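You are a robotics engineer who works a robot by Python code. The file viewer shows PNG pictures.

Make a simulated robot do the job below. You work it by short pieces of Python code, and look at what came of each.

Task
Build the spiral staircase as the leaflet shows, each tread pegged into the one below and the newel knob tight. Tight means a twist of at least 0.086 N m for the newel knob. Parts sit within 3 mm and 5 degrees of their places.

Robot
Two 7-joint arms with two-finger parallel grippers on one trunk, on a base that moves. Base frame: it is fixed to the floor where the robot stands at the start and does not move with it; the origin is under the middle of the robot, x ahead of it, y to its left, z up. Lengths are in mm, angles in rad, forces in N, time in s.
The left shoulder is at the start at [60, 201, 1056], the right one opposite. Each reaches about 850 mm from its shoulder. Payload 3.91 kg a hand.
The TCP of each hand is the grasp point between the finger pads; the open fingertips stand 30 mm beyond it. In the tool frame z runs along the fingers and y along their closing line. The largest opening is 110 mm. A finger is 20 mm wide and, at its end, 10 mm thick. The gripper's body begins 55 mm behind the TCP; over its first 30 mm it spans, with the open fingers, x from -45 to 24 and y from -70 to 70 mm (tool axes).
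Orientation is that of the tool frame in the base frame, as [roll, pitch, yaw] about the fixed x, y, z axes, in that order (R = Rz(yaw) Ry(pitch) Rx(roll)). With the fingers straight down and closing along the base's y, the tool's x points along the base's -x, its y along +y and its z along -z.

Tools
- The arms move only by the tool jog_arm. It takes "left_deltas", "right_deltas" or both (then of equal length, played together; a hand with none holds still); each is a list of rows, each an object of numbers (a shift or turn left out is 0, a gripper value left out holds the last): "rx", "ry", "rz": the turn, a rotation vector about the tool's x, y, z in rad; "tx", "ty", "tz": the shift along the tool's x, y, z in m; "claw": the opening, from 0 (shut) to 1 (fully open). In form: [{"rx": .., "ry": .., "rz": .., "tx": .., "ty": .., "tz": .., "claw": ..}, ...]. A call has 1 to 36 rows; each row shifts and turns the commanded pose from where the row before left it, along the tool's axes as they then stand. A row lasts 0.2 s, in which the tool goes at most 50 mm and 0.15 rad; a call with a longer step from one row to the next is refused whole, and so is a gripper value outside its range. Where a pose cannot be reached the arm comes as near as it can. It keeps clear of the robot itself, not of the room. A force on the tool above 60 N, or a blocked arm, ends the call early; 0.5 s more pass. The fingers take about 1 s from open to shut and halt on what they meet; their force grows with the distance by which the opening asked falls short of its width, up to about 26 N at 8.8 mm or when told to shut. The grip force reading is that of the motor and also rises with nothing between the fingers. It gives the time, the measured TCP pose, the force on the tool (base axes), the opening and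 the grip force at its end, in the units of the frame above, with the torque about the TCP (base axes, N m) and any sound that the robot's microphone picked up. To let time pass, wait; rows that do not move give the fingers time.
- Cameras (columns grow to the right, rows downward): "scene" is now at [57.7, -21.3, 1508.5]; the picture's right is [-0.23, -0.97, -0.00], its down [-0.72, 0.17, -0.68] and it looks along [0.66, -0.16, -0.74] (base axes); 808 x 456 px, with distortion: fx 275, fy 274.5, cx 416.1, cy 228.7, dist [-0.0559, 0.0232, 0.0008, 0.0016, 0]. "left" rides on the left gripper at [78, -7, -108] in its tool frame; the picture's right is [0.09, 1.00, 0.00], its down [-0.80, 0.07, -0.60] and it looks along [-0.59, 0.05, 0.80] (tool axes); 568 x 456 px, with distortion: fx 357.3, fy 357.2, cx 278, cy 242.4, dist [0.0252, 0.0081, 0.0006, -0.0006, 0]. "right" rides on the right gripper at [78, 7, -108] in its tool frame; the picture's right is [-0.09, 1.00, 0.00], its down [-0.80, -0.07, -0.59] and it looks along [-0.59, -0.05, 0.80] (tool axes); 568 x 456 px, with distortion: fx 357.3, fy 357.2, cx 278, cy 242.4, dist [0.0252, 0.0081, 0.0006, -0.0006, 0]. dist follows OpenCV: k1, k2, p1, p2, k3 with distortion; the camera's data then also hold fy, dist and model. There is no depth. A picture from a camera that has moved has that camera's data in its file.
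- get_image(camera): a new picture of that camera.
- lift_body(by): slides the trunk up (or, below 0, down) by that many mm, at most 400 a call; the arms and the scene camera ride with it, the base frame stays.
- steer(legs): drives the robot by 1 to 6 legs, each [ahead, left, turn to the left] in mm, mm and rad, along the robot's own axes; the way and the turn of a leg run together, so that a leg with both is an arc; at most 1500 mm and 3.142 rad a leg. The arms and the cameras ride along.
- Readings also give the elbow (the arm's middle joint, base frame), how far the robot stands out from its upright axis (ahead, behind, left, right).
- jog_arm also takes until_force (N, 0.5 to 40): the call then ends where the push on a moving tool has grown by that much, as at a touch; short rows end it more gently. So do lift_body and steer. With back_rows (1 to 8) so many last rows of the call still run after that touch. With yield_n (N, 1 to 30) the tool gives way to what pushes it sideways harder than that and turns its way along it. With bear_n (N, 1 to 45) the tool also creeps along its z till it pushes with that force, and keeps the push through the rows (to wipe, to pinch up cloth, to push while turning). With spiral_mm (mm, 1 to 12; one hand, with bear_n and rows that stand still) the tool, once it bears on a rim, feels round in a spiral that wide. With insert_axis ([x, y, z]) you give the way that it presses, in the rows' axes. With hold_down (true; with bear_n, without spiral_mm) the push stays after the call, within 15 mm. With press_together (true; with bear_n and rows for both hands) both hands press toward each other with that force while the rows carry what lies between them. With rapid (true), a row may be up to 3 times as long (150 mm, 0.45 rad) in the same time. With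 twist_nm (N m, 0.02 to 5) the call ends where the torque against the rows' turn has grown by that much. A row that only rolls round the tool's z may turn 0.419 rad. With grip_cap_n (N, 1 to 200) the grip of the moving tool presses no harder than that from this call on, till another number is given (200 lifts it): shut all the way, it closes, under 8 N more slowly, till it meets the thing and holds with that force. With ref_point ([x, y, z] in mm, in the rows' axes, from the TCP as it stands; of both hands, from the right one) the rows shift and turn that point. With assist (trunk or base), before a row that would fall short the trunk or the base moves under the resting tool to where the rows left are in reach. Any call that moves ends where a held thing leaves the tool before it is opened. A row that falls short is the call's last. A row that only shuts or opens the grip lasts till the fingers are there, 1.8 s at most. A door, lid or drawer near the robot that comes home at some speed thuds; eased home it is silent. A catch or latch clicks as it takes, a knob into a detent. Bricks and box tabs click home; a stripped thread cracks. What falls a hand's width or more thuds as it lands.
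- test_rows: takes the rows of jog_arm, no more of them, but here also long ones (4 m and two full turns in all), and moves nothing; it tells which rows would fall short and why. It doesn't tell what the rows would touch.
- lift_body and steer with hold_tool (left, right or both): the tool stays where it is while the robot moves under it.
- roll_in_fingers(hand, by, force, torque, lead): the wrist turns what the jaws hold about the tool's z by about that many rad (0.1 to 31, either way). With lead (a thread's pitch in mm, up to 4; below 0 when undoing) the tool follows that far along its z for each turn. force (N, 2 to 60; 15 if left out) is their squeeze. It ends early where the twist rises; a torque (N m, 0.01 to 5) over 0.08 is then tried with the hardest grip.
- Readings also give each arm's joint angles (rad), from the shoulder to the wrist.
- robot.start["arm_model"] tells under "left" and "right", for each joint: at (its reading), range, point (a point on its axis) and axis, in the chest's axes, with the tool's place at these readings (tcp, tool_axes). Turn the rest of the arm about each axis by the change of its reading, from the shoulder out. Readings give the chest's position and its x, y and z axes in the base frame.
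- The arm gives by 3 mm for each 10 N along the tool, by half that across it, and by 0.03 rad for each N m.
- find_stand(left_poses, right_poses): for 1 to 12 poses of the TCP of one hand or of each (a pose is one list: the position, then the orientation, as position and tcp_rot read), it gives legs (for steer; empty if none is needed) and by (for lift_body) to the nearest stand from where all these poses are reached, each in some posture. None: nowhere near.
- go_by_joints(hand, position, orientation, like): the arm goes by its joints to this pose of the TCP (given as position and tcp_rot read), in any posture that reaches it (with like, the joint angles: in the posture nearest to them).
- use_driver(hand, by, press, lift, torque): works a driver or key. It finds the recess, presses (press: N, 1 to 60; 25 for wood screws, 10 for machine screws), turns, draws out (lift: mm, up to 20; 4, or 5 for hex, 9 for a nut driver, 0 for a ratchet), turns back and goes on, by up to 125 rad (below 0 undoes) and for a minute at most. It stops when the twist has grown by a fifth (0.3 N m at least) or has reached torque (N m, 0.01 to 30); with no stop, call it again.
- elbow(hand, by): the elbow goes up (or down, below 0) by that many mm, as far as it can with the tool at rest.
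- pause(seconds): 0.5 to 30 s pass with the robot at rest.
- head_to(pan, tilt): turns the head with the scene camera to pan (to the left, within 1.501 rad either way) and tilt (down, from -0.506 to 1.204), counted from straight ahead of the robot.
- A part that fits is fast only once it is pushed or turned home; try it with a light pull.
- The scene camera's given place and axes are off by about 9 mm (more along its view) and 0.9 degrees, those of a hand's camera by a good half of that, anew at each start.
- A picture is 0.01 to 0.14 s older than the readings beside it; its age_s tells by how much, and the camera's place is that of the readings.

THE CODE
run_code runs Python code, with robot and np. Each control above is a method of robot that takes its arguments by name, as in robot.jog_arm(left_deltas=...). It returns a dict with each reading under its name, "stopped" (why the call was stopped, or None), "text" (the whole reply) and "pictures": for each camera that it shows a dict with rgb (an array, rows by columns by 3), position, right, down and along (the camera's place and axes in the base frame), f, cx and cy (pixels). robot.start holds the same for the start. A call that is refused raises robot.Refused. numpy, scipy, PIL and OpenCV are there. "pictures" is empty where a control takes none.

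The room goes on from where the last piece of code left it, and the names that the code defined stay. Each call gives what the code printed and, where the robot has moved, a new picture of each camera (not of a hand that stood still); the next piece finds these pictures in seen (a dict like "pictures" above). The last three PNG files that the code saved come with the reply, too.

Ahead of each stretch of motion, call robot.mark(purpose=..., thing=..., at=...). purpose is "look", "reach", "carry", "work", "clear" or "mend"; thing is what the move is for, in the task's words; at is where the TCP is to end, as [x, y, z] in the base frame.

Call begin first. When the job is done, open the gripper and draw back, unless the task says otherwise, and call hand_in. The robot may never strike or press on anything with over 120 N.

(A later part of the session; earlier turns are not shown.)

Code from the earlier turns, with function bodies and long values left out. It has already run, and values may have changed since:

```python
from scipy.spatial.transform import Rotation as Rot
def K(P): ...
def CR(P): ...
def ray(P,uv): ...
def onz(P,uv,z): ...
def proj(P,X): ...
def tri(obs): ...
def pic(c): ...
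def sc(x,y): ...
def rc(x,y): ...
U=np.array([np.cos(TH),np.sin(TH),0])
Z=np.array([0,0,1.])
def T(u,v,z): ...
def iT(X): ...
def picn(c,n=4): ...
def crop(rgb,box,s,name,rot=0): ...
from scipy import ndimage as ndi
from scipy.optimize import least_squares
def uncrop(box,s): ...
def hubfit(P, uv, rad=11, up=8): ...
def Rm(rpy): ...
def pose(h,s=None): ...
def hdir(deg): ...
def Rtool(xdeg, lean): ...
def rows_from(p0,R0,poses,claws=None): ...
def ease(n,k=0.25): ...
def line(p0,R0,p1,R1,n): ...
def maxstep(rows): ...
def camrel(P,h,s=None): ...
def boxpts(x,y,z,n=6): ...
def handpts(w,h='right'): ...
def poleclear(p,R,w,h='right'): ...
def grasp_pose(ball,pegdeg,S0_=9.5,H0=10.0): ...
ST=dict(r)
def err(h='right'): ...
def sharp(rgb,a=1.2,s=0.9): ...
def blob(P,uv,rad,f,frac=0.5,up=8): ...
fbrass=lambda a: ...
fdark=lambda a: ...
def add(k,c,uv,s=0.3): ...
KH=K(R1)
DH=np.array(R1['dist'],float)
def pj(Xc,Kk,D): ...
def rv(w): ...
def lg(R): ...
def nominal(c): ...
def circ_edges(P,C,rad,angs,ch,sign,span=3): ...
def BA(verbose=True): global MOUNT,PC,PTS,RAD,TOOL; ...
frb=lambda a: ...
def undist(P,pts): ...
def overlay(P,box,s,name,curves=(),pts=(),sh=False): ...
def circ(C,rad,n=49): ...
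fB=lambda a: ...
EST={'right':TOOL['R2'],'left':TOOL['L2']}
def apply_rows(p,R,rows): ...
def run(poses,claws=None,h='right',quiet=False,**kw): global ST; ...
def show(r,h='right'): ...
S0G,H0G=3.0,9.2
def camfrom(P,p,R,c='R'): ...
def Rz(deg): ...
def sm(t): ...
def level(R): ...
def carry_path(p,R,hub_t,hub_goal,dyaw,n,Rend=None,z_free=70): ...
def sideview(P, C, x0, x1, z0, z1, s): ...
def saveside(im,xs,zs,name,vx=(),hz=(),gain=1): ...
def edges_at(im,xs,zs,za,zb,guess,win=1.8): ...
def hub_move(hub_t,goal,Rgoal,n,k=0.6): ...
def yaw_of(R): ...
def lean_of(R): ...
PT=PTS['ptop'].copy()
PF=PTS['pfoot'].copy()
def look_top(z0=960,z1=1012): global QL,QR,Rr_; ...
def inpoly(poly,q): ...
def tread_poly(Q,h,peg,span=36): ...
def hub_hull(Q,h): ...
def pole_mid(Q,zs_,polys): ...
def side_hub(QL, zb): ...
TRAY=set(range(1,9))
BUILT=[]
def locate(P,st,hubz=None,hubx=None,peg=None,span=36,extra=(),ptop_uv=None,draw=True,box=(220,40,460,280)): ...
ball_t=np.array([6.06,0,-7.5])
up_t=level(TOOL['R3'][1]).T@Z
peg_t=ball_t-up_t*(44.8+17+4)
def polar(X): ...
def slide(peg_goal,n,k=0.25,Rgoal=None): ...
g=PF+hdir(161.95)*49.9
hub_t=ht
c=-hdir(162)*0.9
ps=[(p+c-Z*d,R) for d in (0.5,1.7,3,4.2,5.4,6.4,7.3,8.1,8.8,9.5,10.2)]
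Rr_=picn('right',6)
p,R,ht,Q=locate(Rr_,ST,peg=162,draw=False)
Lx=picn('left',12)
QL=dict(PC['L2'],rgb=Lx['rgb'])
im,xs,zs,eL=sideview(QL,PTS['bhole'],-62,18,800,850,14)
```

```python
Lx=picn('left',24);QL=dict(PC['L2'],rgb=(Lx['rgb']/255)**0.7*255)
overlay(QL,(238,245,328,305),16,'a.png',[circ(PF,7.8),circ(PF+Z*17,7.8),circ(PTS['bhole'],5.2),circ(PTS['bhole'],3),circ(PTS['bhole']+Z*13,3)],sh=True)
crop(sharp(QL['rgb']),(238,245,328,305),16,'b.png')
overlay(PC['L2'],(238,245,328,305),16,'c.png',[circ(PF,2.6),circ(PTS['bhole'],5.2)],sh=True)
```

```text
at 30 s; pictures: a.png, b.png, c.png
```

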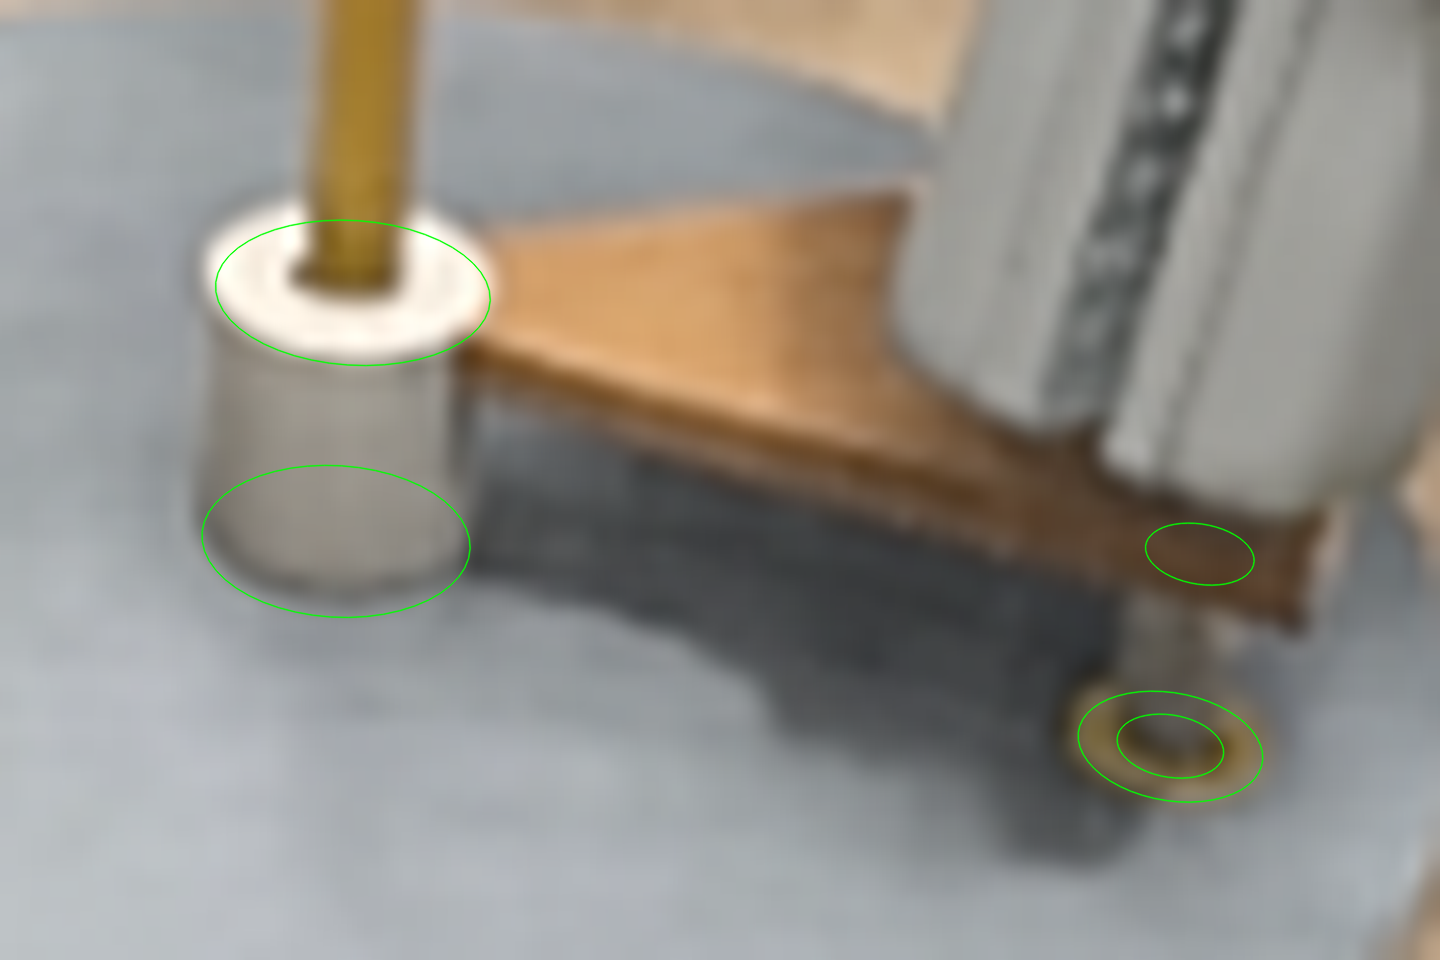

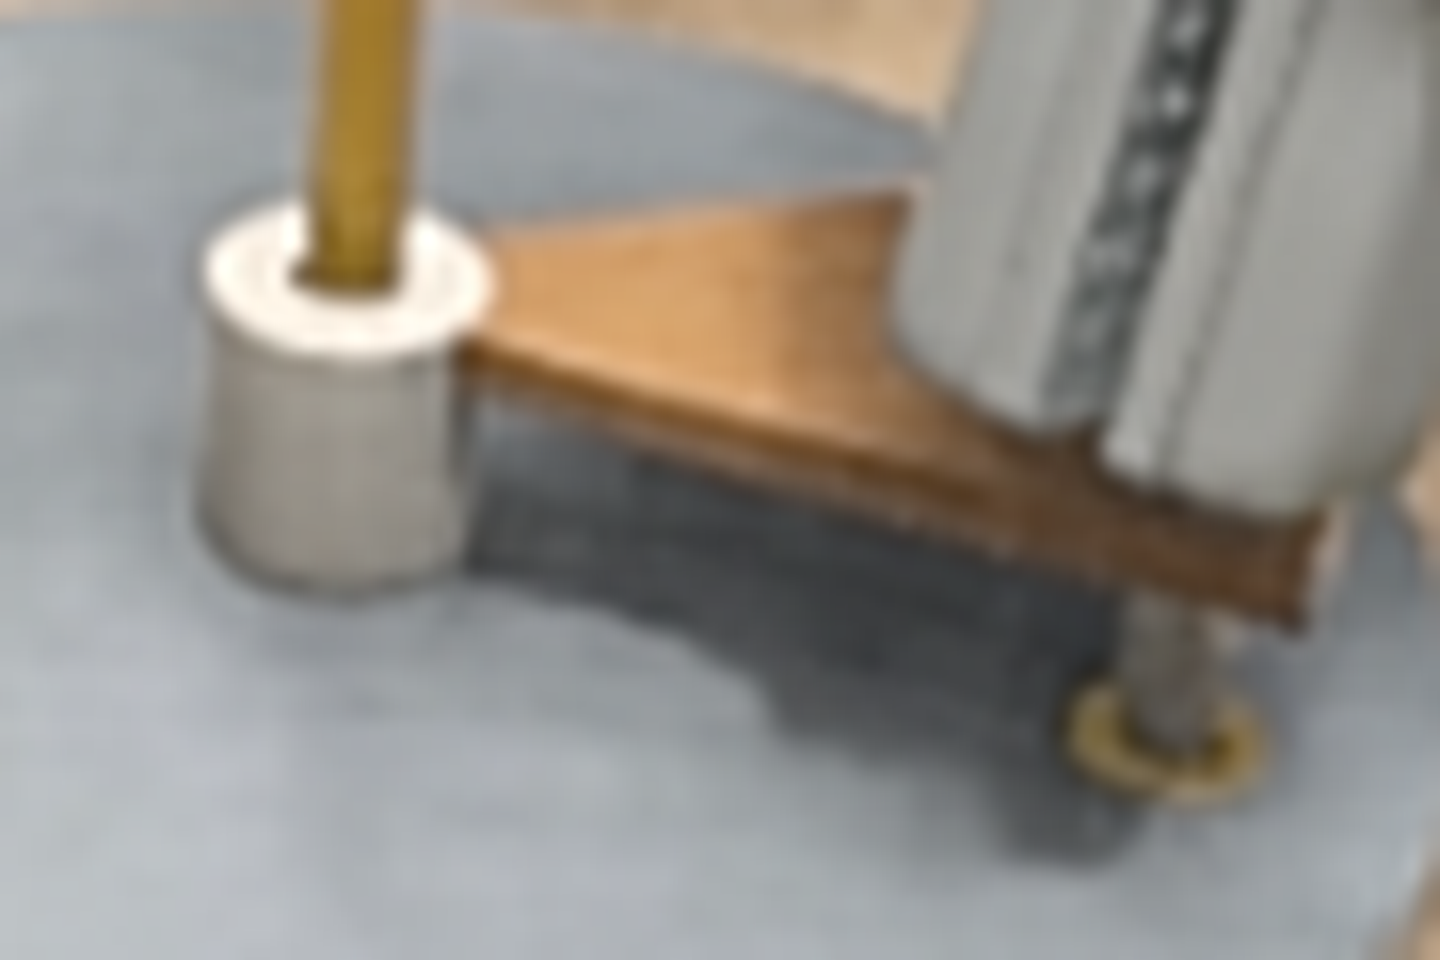

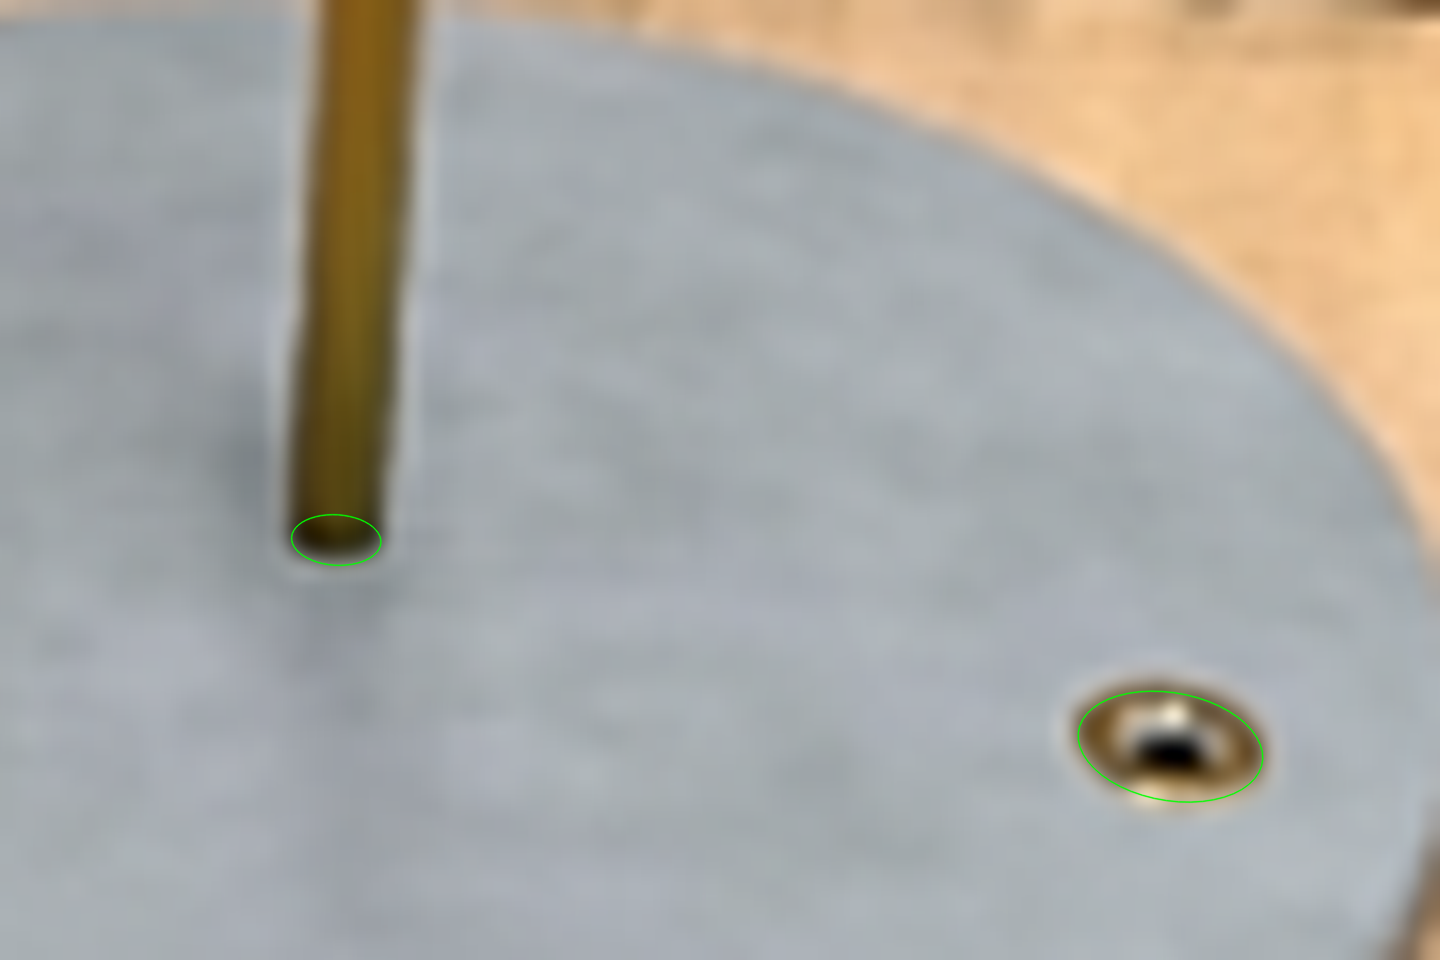

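```python
EST['right']=(p,R);Lb=Lx
c=hdir(162)*0.3
ps=[(p+c-Z*d,R) for d in (1,2,3,3.8,4.5,5.2,5.9,6.6)]
r=run(ps,until_force=15)
Rr_=picn('right',6)
p,R,ht,Q=locate(Rr_,ST,peg=162,draw=False);print('peg',polar(p+R@peg_t))
Lx=picn('left',24);QL=dict(PC['L2'],rgb=(Lx['rgb']/255)**0.7*255)
overlay(QL,(238,245,328,305),16,'a.png',[circ(PF,7.8),circ(PF+Z*17,7.8),circ(PTS['bhole'],5.2)],sh=True)
```

```text
t 31.9 stopped stopped in row 8 (right hand): the force on the tool changed by as much as was asked; the commanded pose now lies on the row's line, as far along as the tool got | p [ 532.88 -220.7   867.6 ] F [0.33 1.47 1.4 ] Tq [ 0.02 -0.05  0.01] w 2.8 gf 25.9
["stopped in row 8 (right hand): the force on the tool changed by as much as was asked; the commanded pose now lies on the row's line, as far along as the tool got"]
read-aim [1.08 0.33 5.49] [ 1.63 -8.64  2.09] read-cmd [ 0.55  1.19 11.87] [ -2.56 -11.59   5.62]
hub-pole [   0.33    0.89 -146.23] hub z 833.4 in hand [ 3.17 47.12 39.3 ] chi2 10/92 rim 58 pole 17 pts 0 fit-read [-1.17 -0.68  0.79] [-0.01  0.91 -0.53]
peg (49.21, 161.63, -3.4)
at 32 s; pictures: scene, a.png
```

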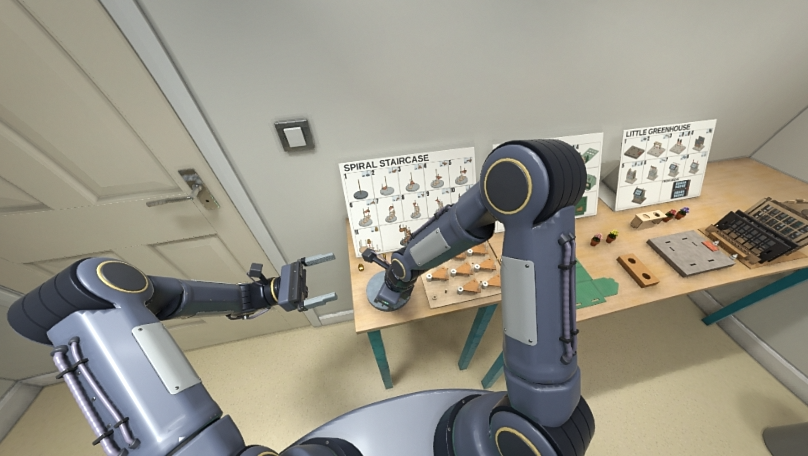

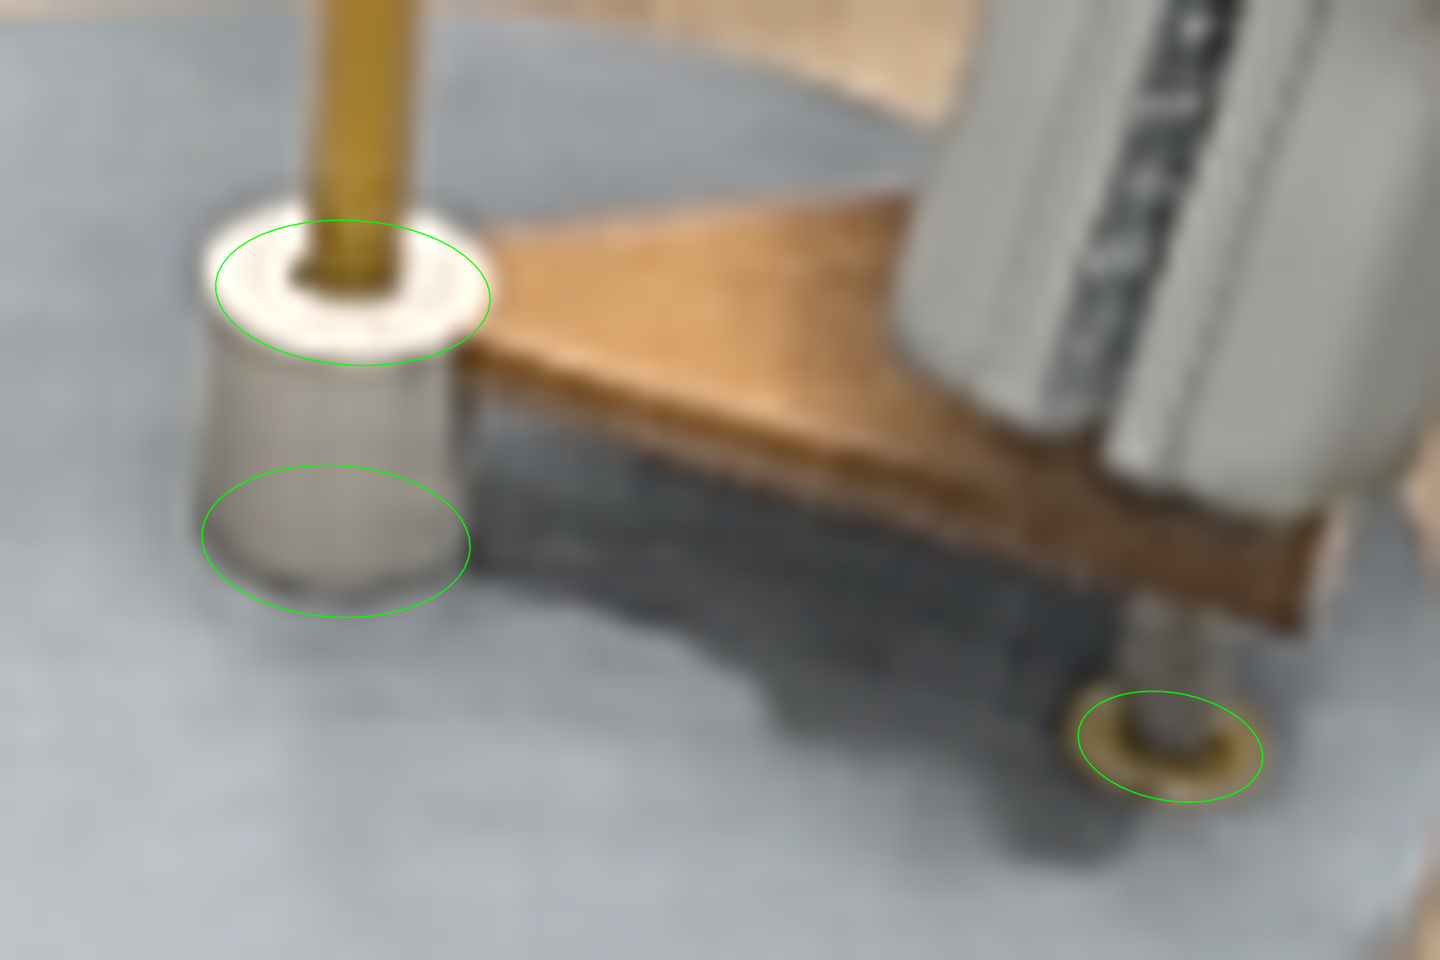

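```python
EST['right']=(p,R)
ZB=816.1
BUILT.append((np.r_[PF[:2],ZB+17],161.95))
def pegdir(i): d=iT(PTS['ball%d'%i]-PTS['hub%d'%i]);return np.degrees(np.arctan2(d[1],d[0]))
print([round(pegdir(i),1) for i in range(9)],[round(np.linalg.norm((PTS['ball%d'%i]-PTS['hub%d'%i])[:2]),1) for i in range(9)])
def bez(P_,t):
    P_=[np.array(a,float) for a in P_]
    while len(P_)>1: P_=[a*(1-t)+b*t for a,b in zip(P_[:-1],P_[1:])]
    return P_[0]
def reach_path(p,R,pg,Rg,dyaw,n,up=48,bow=None,ztop=None):
    ps=[(p+Z*5,R),(p+Z*20,R),(p+Z*up,R)]
    a=p+Z*up;b=pg+Z*52;zt=max(a[2],b[2])+45 if ztop is None else ztop
    c1=np.r_[a[:2],zt];c2=np.r_[b[:2],zt]
    ctl=[a,c1,c2,b] if bow is None else [a,c1,(c1+c2)/2+bow,c2,b]
    corr=lg(Rz(-dyaw)@Rg@R.T)/1000;ss=ease(n,0.15)
    for i in range(1,n+1):
        s=ss[i-1];ps.append((bez(ctl,i/n),Rz(dyaw*s)@Rot.from_rotvec(corr*s).as_matrix()@R))
    ps+=[(pg+Z*d,Rg) for d in(30,13,3,0)]
    return ps
def grasp_for(i):
    b=(PTS['ball%d'%i]+PTS['hub%d'%i]+hdir(-108.4)*50.1)/2;b[2]=871.6
    return grasp_pose(b,-108.4,S0G,H0G)
pg,Rg=grasp_for(1)
ps=reach_path(p,R,pg,Rg,143.6-yaw_of(R),13)
print([round(poleclear(q,Q,20)) for q,Q in ps],maxstep(rows_from(p,R,ps)))
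print([iT(q).round(0).tolist() for q,Q in ps])
```

```text
[np.float64(-108.4), np.float64(-108.4), np.float64(-108.7), np.float64(-108.7), np.float64(-108.3), np.float64(-108.8), np.float64(-108.3), np.float64(-108.6), np.float64(-108.2)] [np.float64(50.3), np.float64(50.4), np.float64(50.0), np.float64(50.3), np.float64(50.0), np.float64(49.9), np.float64(50.0), np.float64(49.6), np.float64(50.1)]
[17, 17, 17, 16, 15, 22, 40, 62, 88, 115, 141, 159, 175, 186, 193, 196, 196, 196, 196, 196] (np.float64(30.1276294371526), np.float64(0.13177100218766039))
[[532.0, -221.0, 873.0], [532.0, -221.0, 888.0], [532.0, -221.0, 916.0], [531.0, -226.0, 926.0], [530.0, -238.0, 934.0], [529.0, -257.0, 940.0], [527.0, -280.0, 945.0], [525.0, -307.0, 948.0], [523.0, -337.0, 950.0], [521.0, -367.0, 950.0], [518.0, -396.0, 948.0], [516.0, -423.0, 944.0], [515.0, -447.0, 939.0], [513.0, -466.0, 933.0], [512.0, -478.0, 924.0], [512.0, -482.0, 914.0], [512.0, -482.0, 892.0], [512.0, -482.0, 875.0], [512.0, -482.0, 865.0], [512.0, -482.0, 862.0]]
at 32 s; pictures: none, as the robot has not moved
```

```python
def release(name,w=20):
    p,R=EST['right'];robot.mark(purpose='clear',thing=name,at=[float(x) for x in p+Z*48])
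    return run([(p,R)],[w/110],quiet=True)
def locate_tray(P,st,i):
    p0,R0=pose('right',st);N=nominal('R');Q=camfrom(P,p0,R0);pts=[]
    HP=[(0,300),(190,290),(205,270),(214,208),(228,170),(332,166),(356,200),(386,286),(568,276),(568,456),(0,456)]
    for j in TRAY:
        q=proj(Q,PTS['hub%d'%j])[0]
        if 26<q[0]<540 and 26<q[1]<440 and inpoly(HP,q)<-19:
            try:
                u_,wh=hubfit(P,q,25)
                if np.hypot(*(np.array(u_)-q))<7 and wh[0]>.8*wh[1]: pts.append((PTS['hub%d'%j],u_,.2 if j==i else .5))
            except Exception: pass
    b=(PTS['ball%d'%i]+PTS['hub%d'%i]+hdir(-108.4)*50.1)/2;b[2]=PTS['ball%d'%i][2]
    q=proj(Q,b)[0];ub,d=blob(P,q,12,fbrass,0.55);pts.append((b,ub,.5))
    def f(x):
        p=p0+x[:3];R=rv(x[3:6])@R0;c=p+R@MOUNT['R'][0];M=MOUNT['R'][1]@R.T
        return np.concatenate([x[:3]/.8,x[3:6]/1.6,(p+R@N[0]-P['position'])/.8,lg(CR(P).T@N[1]@R.T)/1.6]+[(pj(((X-c)@M.T)[None],KH,DH)[0]-q)/s for X,q,s in pts])
    s=least_squares(f,np.zeros(6),method='lm');p=p0+s.x[:3];R=rv(s.x[3:])@R0
    print('ball px',np.array(ub),round(d,1),'ball in tool',R.T@(b-p),'hub in tool',R.T@(PTS['hub%d'%i]-p),'chi2 %.0f'%(2*s.cost),len(pts),'tool-aim',iT(p-EST['right'][0]),iT(lg(R@EST['right'][1].T)))
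    overlay(camfrom(P,p,R),(230,120,420,260),5,'b.png',[circ(PTS['hub%d'%i],8),circ(b,2.4)],[q for X,q,s in pts])
    return p,R
def side_stack(name='a.png',box=(185,60,345,320),s=5):
    global QL
    Lx=picn('left',10);QL=dict(PC['L2'],rgb=Lx['rgb'])
    overlay(QL,box,s,name,[circ(h,7.9) for h,a in BUILT[-1:]],sh=True)
ps=reach_path(p,R,pg,Rg,143.6-yaw_of(R),12,bow=-U*50)
print([round(poleclear(q,Q,20)) for q,Q in ps],maxstep(rows_from(p,R,ps)))
r=release('first tread');show(r)
robot.mark(purpose='reach',thing='second tread',at=[float(x) for x in pg])
r=run(ps)
p,R=locate_tray(picn('right',6),ST,1);side_stack()
```

```text
[17, 17, 17, 17, 21, 34, 55, 81, 109, 135, 156, 173, 186, 193, 196, 196, 196, 196, 196] (np.float64(32.505675844351394), np.float64(0.14186560569259435))
t 32.6 stopped None | p [ 532.79 -222.44  867.2 ] F [-0.49  0.46 -0.6 ] Tq [-0.02  0.01  0.01] w 20.0 gf 0.1
t 36.7 stopped None | p [ 510.41 -482.5   862.2 ] F [-0.33 -0.42  0.  ] Tq [-0.02 -0.02 -0.01] w 20.0 gf 0.0
read-aim [-1.44 -0.25 -0.2 ] [  2.78  15.44 -10.4 ] read-cmd [-0.67  0.14 12.91] [ 0.18  4.76 -5.3 ]
ball px [286.04 230.  ] 11.3 ball in tool [ 5.56  0.68 -6.11] hub in tool [ 2.96 48.58 41.3 ] chi2 13 2 tool-aim [-0.64 -0.45  1.6 ] [ 3.78 13.79 -8.45]
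at 37 s; pictures: scene, right, b.png, a.png
```

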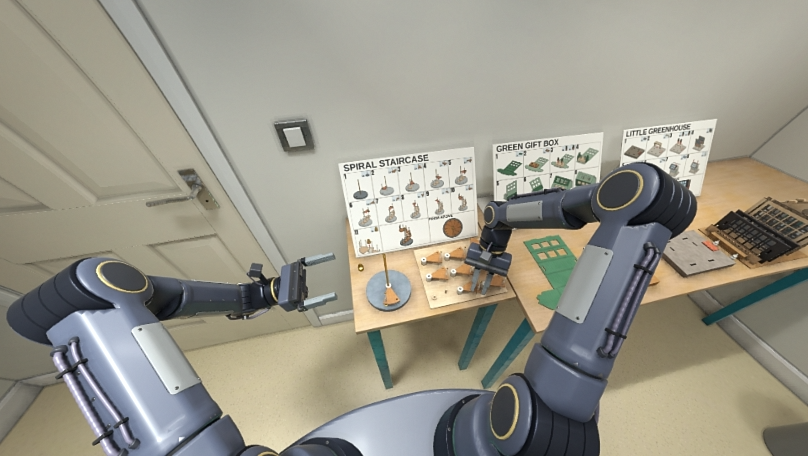

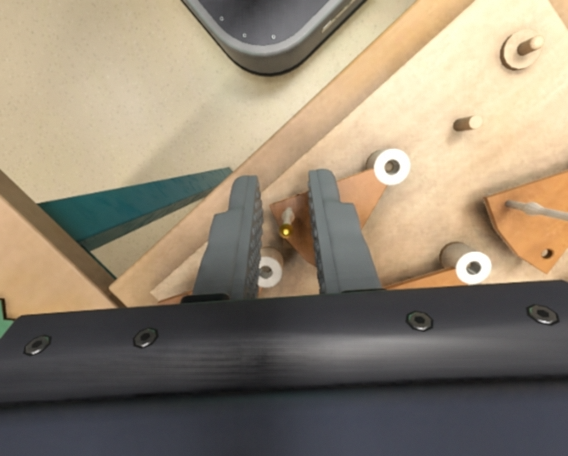

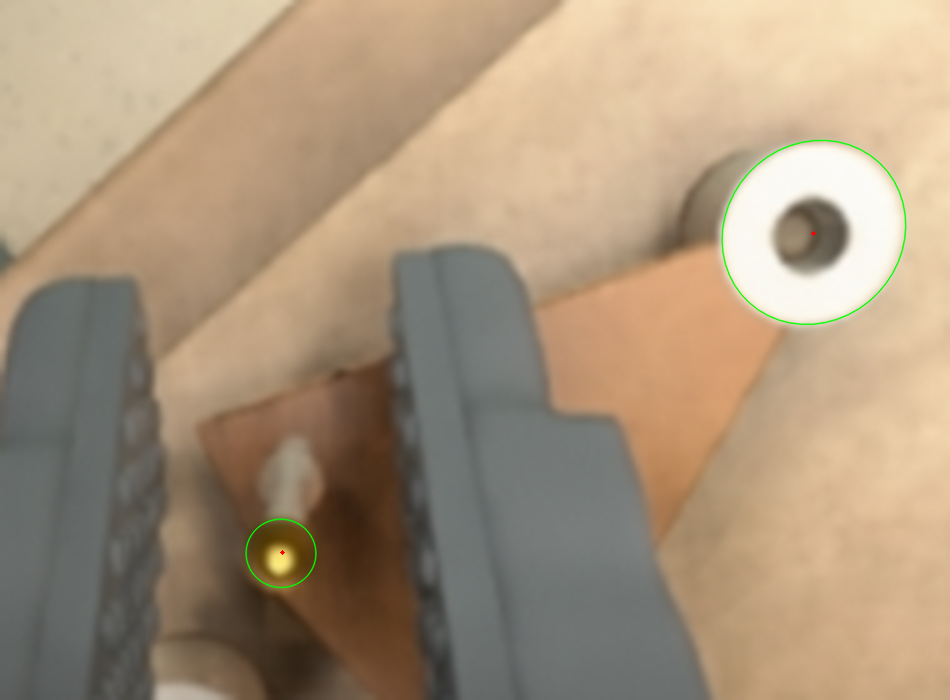

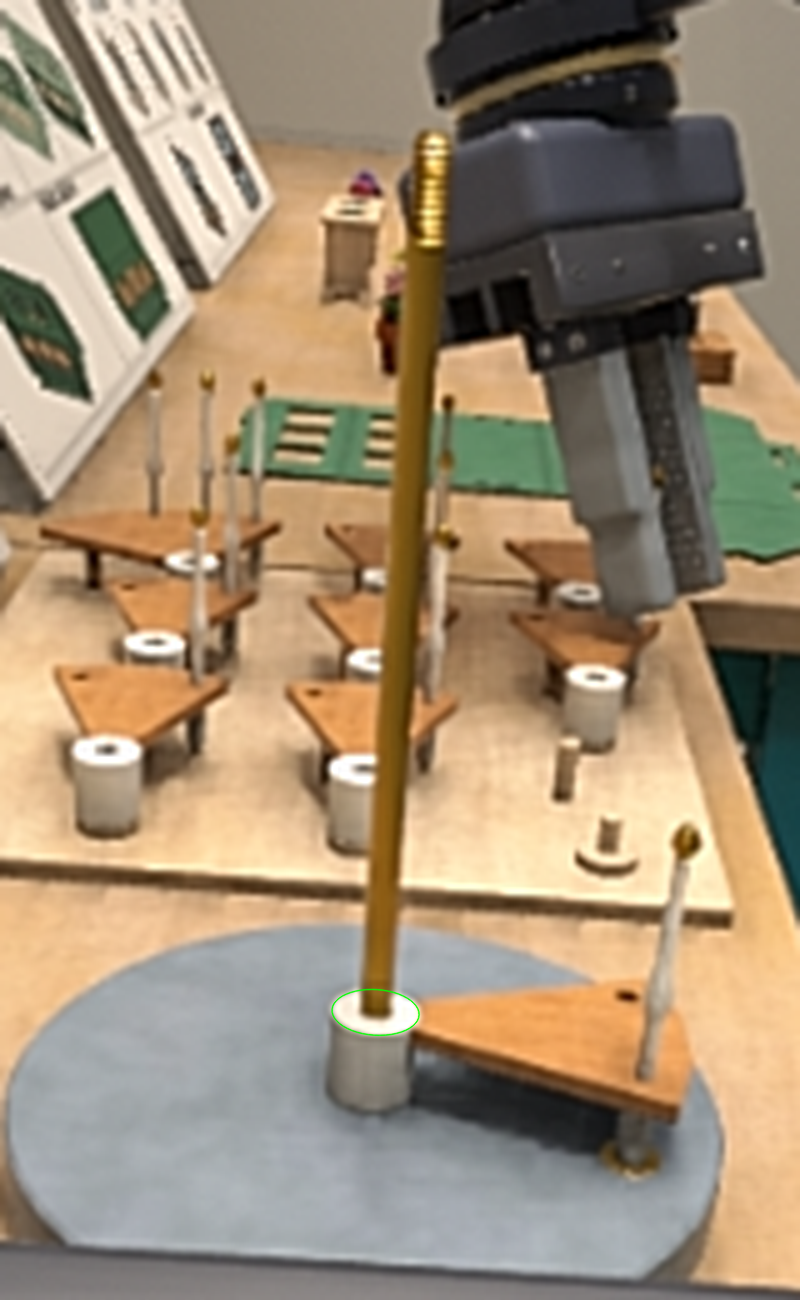

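```python
def grip(i,p,R):
    global hub_t,ball_t,up_t,peg_t,RG
    EST['right']=(p,R);pg,Rg=grasp_for(i);Rg=rv(0.7*lg(Rg@R.T))@R
    r=run([(pg,Rg),(pg,Rg)],[12/110,0.0],quiet=True);show(r)
    P=picn('right',6);p,R=locate_tray(P,ST,i);EST['right']=(p,R)
    RG=level(R);up_t=RG.T@Z;hub_t=R.T@(PTS['hub%d'%i]-p)
    b=PTS['hub%d'%i]+hdir(-108.4)*50.1;b[2]=871.6;ball_t=R.T@(b-p);ball_t[1]=0;peg_t=ball_t-up_t*(44.8+17+4)
    print('lean',lean_of(R),'tilt y',R[2,1]*1000,'ball_t',ball_t,'peg_t',peg_t)
    return r
r=grip(1,p,R)
```

```text
t 37.6 stopped None | p [ 512.53 -482.39  862.  ] F [-0.8   0.13  0.6 ] Tq [ 0.03 -0.02  0.02] w 3.0 gf 25.8
ball px [283.23 232.69] 8.5 ball in tool [ 5.81 -0.16 -7.93] hub in tool [ 3.46 47.62 39.62] chi2 3 2 tool-aim [-0.36  0.47 -0.14] [-1.76 -5.97  2.53]
lean 21.89403099273974 tilt y 0.5916749205452008 ball_t [ 5.81  0.   -7.73] peg_t [-18.73  -0.    53.32]
at 38 s; pictures: scene, right, b.png
```

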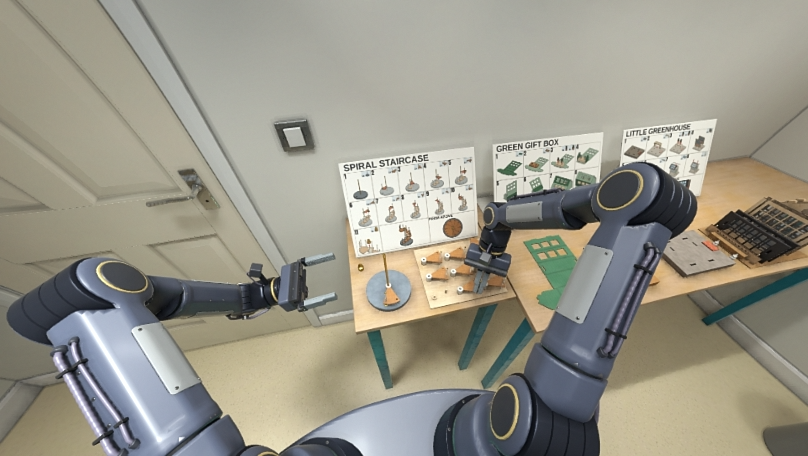

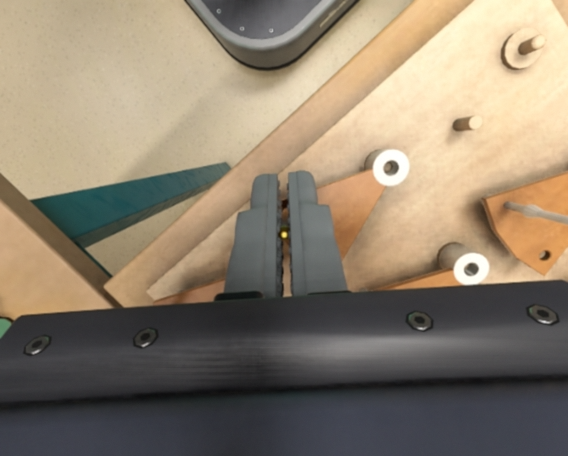

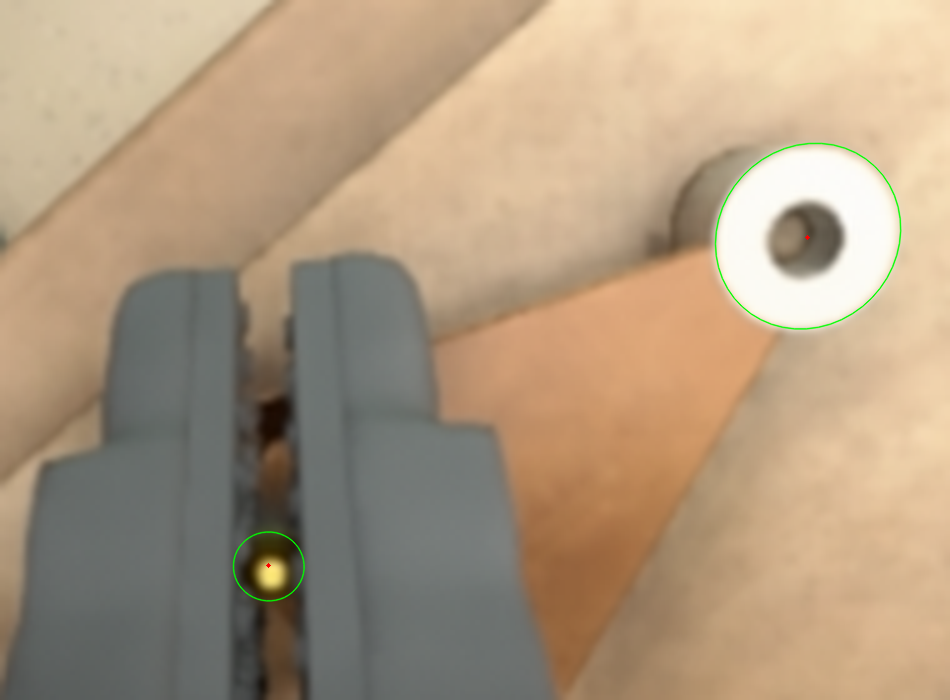

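```python
def carry(i,name,peg,n=14,hover=5):
    p,R=EST['right'];dyaw=peg-360+108.4
    ps=carry_path(p,R,hub_t,PT+Z*(17+20),dyaw,n)
    q,Q=ps[-1];q2,Q2=ps[-2]
    ps[-1]=(q-Z*3,Q);ps+=[(q-Z*(20-hover)*0.72,Q),(q-Z*(20-hover),Q)]
    rows=rows_from(p,R,ps);print(maxstep(rows),len(rows))
    robot.mark(purpose='carry',thing=name,at=[float(x) for x in q-Z*(PT[2]+20-BUILT[-1][0][2])])
    r=run(ps);TRAY.discard(i);print(r['right_joint angles']);return r
def measure_top(peg,span=36,z0=960,z1=1012,**kw):
    global QL,Rr_,hub_t,im,xs,zs,Q
    Lx=picn('left',12);Rr_=picn('right',6);QL=dict(PC['L2'],rgb=Lx['rgb'])
    im,xs,zs,eL=sideview(QL,PT,-58,58,z0,z1,12);saveside(im,xs,zs,'a.png',vx=(-8,7.6,-2.75,2.45),gain=1.4)
    p,R,ht,Q=locate(Rr_,ST,peg=peg,span=span,**kw);EST['right']=(p,R);hub_t=ht
    print('peg',polar(p+R@peg_t),'tilt',iT(np.cross(Z,R@up_t))*1000)
    return p,R
PEG=197.95
r=carry(1,'second tread',PEG)
p,R=measure_top(PEG)
```

```text
(np.float64(30.076224288232876), np.float64(0.10882064382095125)) 19
t 41.9 stopped None | p [ 535.91 -252.23 1035.6 ] F [-0.23  0.28 -0.1 ] Tq [-0.02 -0.   -0.01] w 2.9 gf 26.2
read-aim [ 3.15  0.12 -1.48] [ 4.89  5.17 -1.82] read-cmd [ 2.61  0.6  13.02] [ 4.33  2.3  -2.66]
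[-0.063, 0.398, 0.326, 1.791, -0.108, 0.963, 1.997]
hub-pole [ 1.78 -1.18 20.07] hub z 999.7 in hand [ 2.8  47.68 39.28] chi2 18/99 rim 55 pole 27 pts 0 fit-read [-1.26 -0.67 -0.35] [0.37 0.21 0.32]
peg (48.71, 198.77, 163.6) tilt [ 5.26  5.38 -0.  ]
at 42 s; pictures: scene, right, a.png, b.png
```

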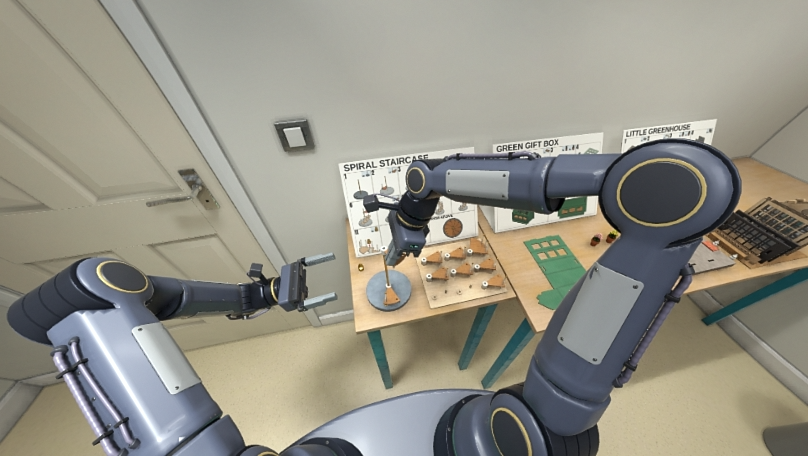

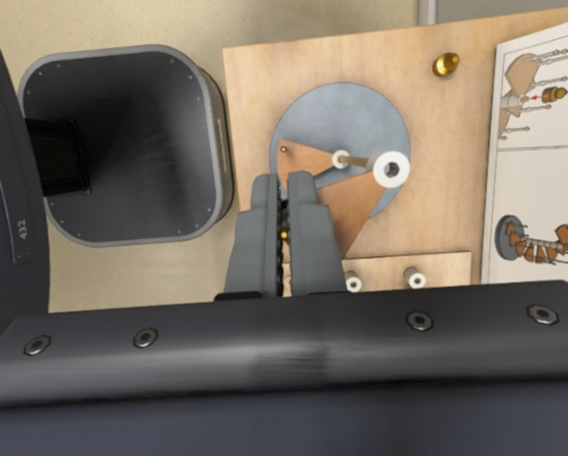

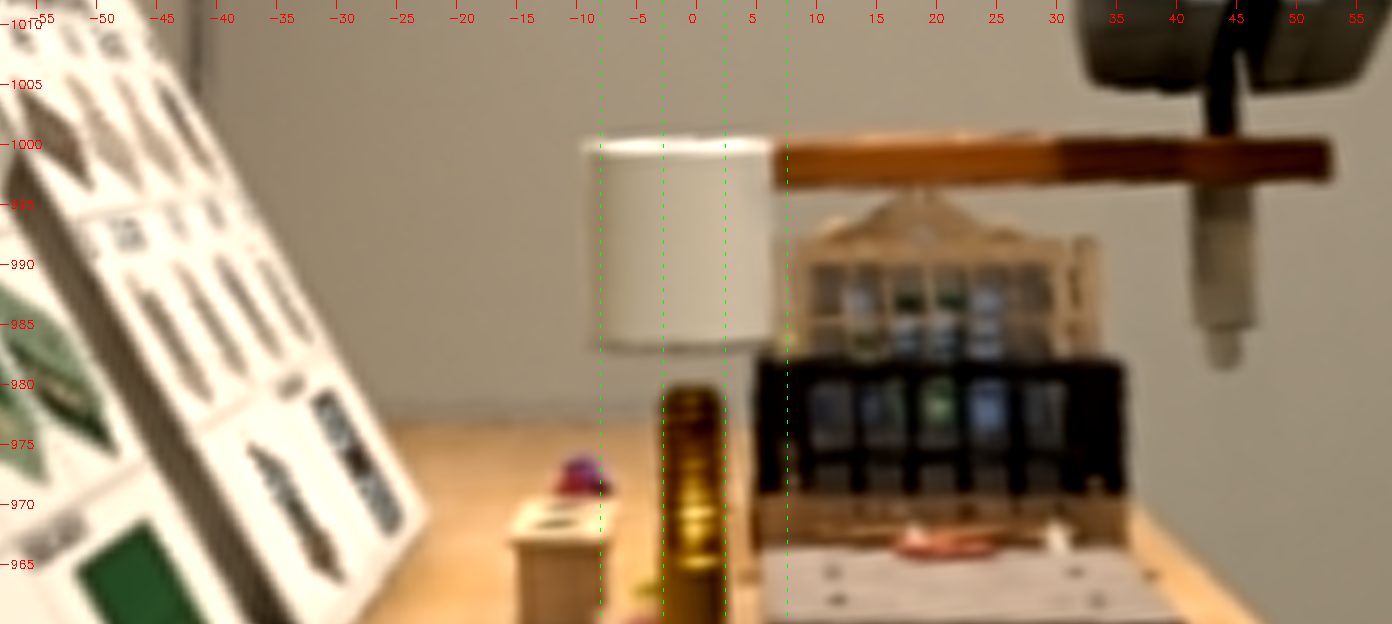

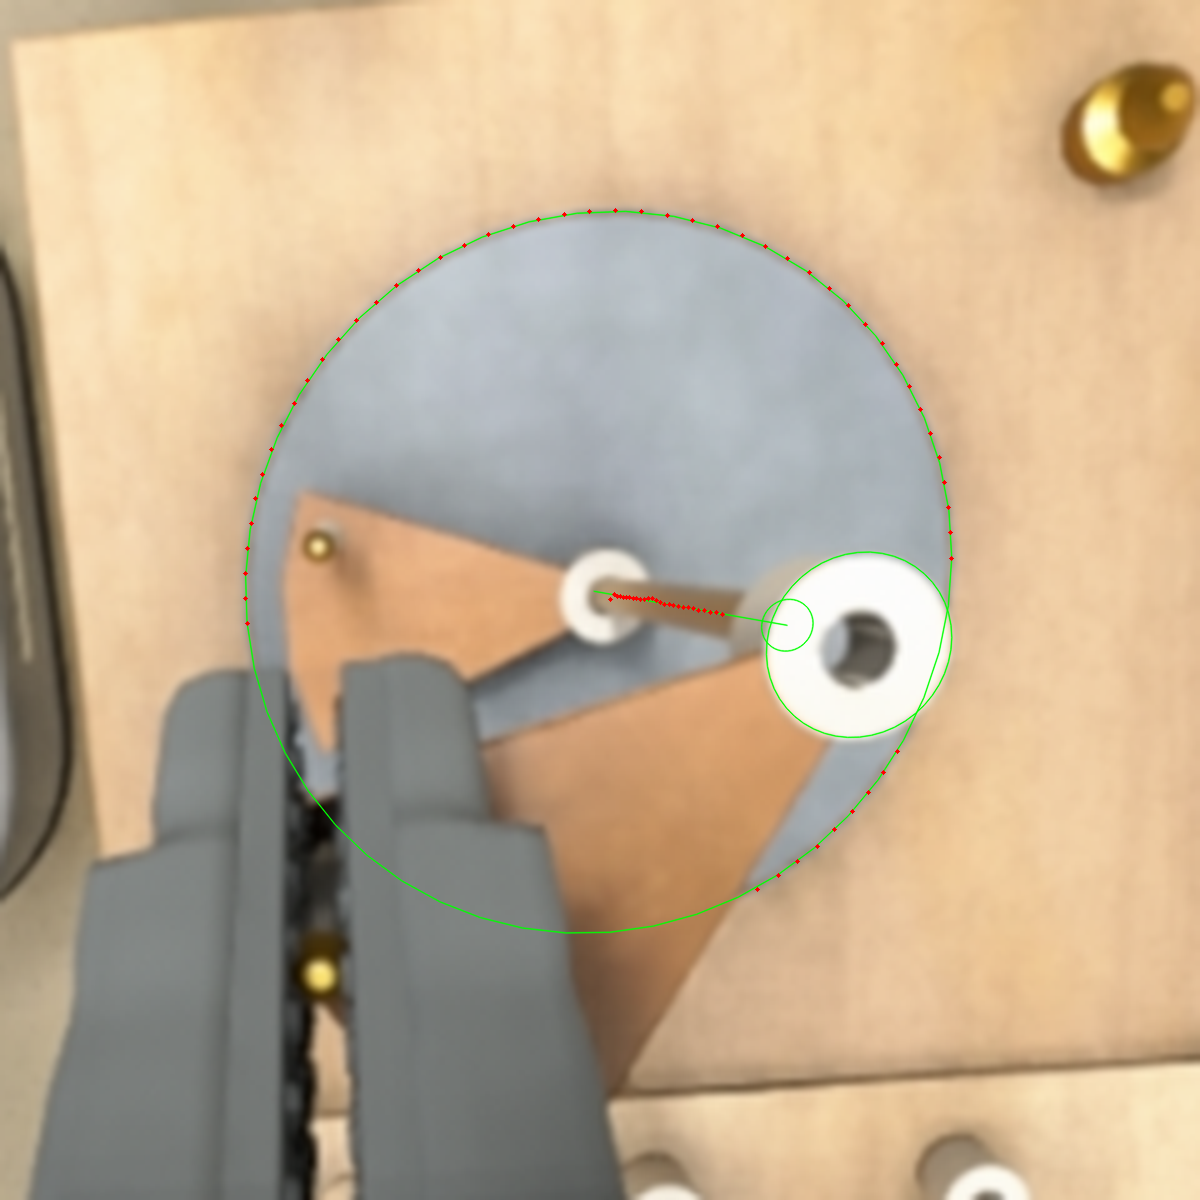

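```python
def side_measure(xg,zg):
    # hub's middle from its two flanks, its underside from the edge over the pole's left
    m=(zs<=zg-6)&(zs>=zg-14);pr=im[m].mean(0);g=np.linalg.norm(np.gradient(ndi.gaussian_filter1d(pr,2,axis=0),axis=0),axis=1)
    cand=np.arange(xg-1.5,xg+1.5,.05);gi=lambda x:np.interp(x,xs,g)
    gl=gi(cand-7.7);gr=gi(cand+7.7);xc=cand[np.argmax(gl/gl.max()+gr/gr.max())]
    m=(xs>xc-6.5)&(xs<xc-3.5);pz=im[:,m].mean(1);gz=np.linalg.norm(np.gradient(ndi.gaussian_filter1d(pz,2,axis=0),axis=0),axis=1)
    k=np.where(abs(zs-(zg-17))<2)[0];zb=zs[k[np.argmax(gz[k])]]
    k=np.where(abs(zs-zg)<2.5)[0];zt=zs[k[np.argmax(pz[k,2])]]
    print('side: flanks',cand[np.argmax(gl)].round(2),cand[np.argmax(gr)].round(2),'middle %.2f'%xc,'under %.1f top %.1f'%(zb,zt))
    return xc+0.2,zb
h=p+R@hub_t
xc,zb=side_measure(-iT(h-PT)[0],h[2])
p,R,ht,Q=locate(Rr_,ST,peg=PEG,hubx=xc,hubz=999.9,draw=False);EST['right']=(p,R);hub_t=ht
def align(peg,gap,n=3):
    p,R=EST['right'];d=iT(p+R@peg_t-(p+R@hub_t));a=np.degrees(np.arctan2(d[1],d[0]));da=(peg-a+180)%360-180
    Rg=Rz(da)@rv(0.6*np.cross(R@up_t,Z)*1000)@R
    return run(hub_move(hub_t,PT+Z*(17+gap),Rg,n),quiet=True)
r=align(PEG,2.0);show(r)
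p,R=measure_top(PEG);h=p+R@hub_t;side_measure(-iT(h-PT)[0],h[2])
```

```text
side: flanks -1.28 -1.43 middle -1.38 under 983.7 top 999.9
hub-pole [ 1.36 -1.11 20.36] hub z 1000.0 in hand [ 2.92 47.57 39.01] chi2 20/100 rim 55 pole 26 pts 0 fit-read [-1.63 -0.61 -0.42] [ 0.17 -1.1   0.32]
t 42.8 stopped None | p [ 532.12 -251.64 1034.1 ] F [-0.37  0.52 -0.3 ] Tq [ 0.05 -0.04  0.  ] w 2.9 gf 25.7
hub-pole [-0.22  0.13 19.19] hub z 998.8 in hand [ 2.83 47.64 38.94] chi2 16/96 rim 55 pole 24 pts 0 fit-read [ 0.61 -0.28 -0.21] [-0.14 -0.9   0.32]
peg (50.07, 197.92, 162.2) tilt [-7.23 -2.49  0.  ]
side: flanks 0.32 0.17 middle 0.27 under 982.5 top 998.8
at 43 s; pictures: scene, a.png, b.png
```

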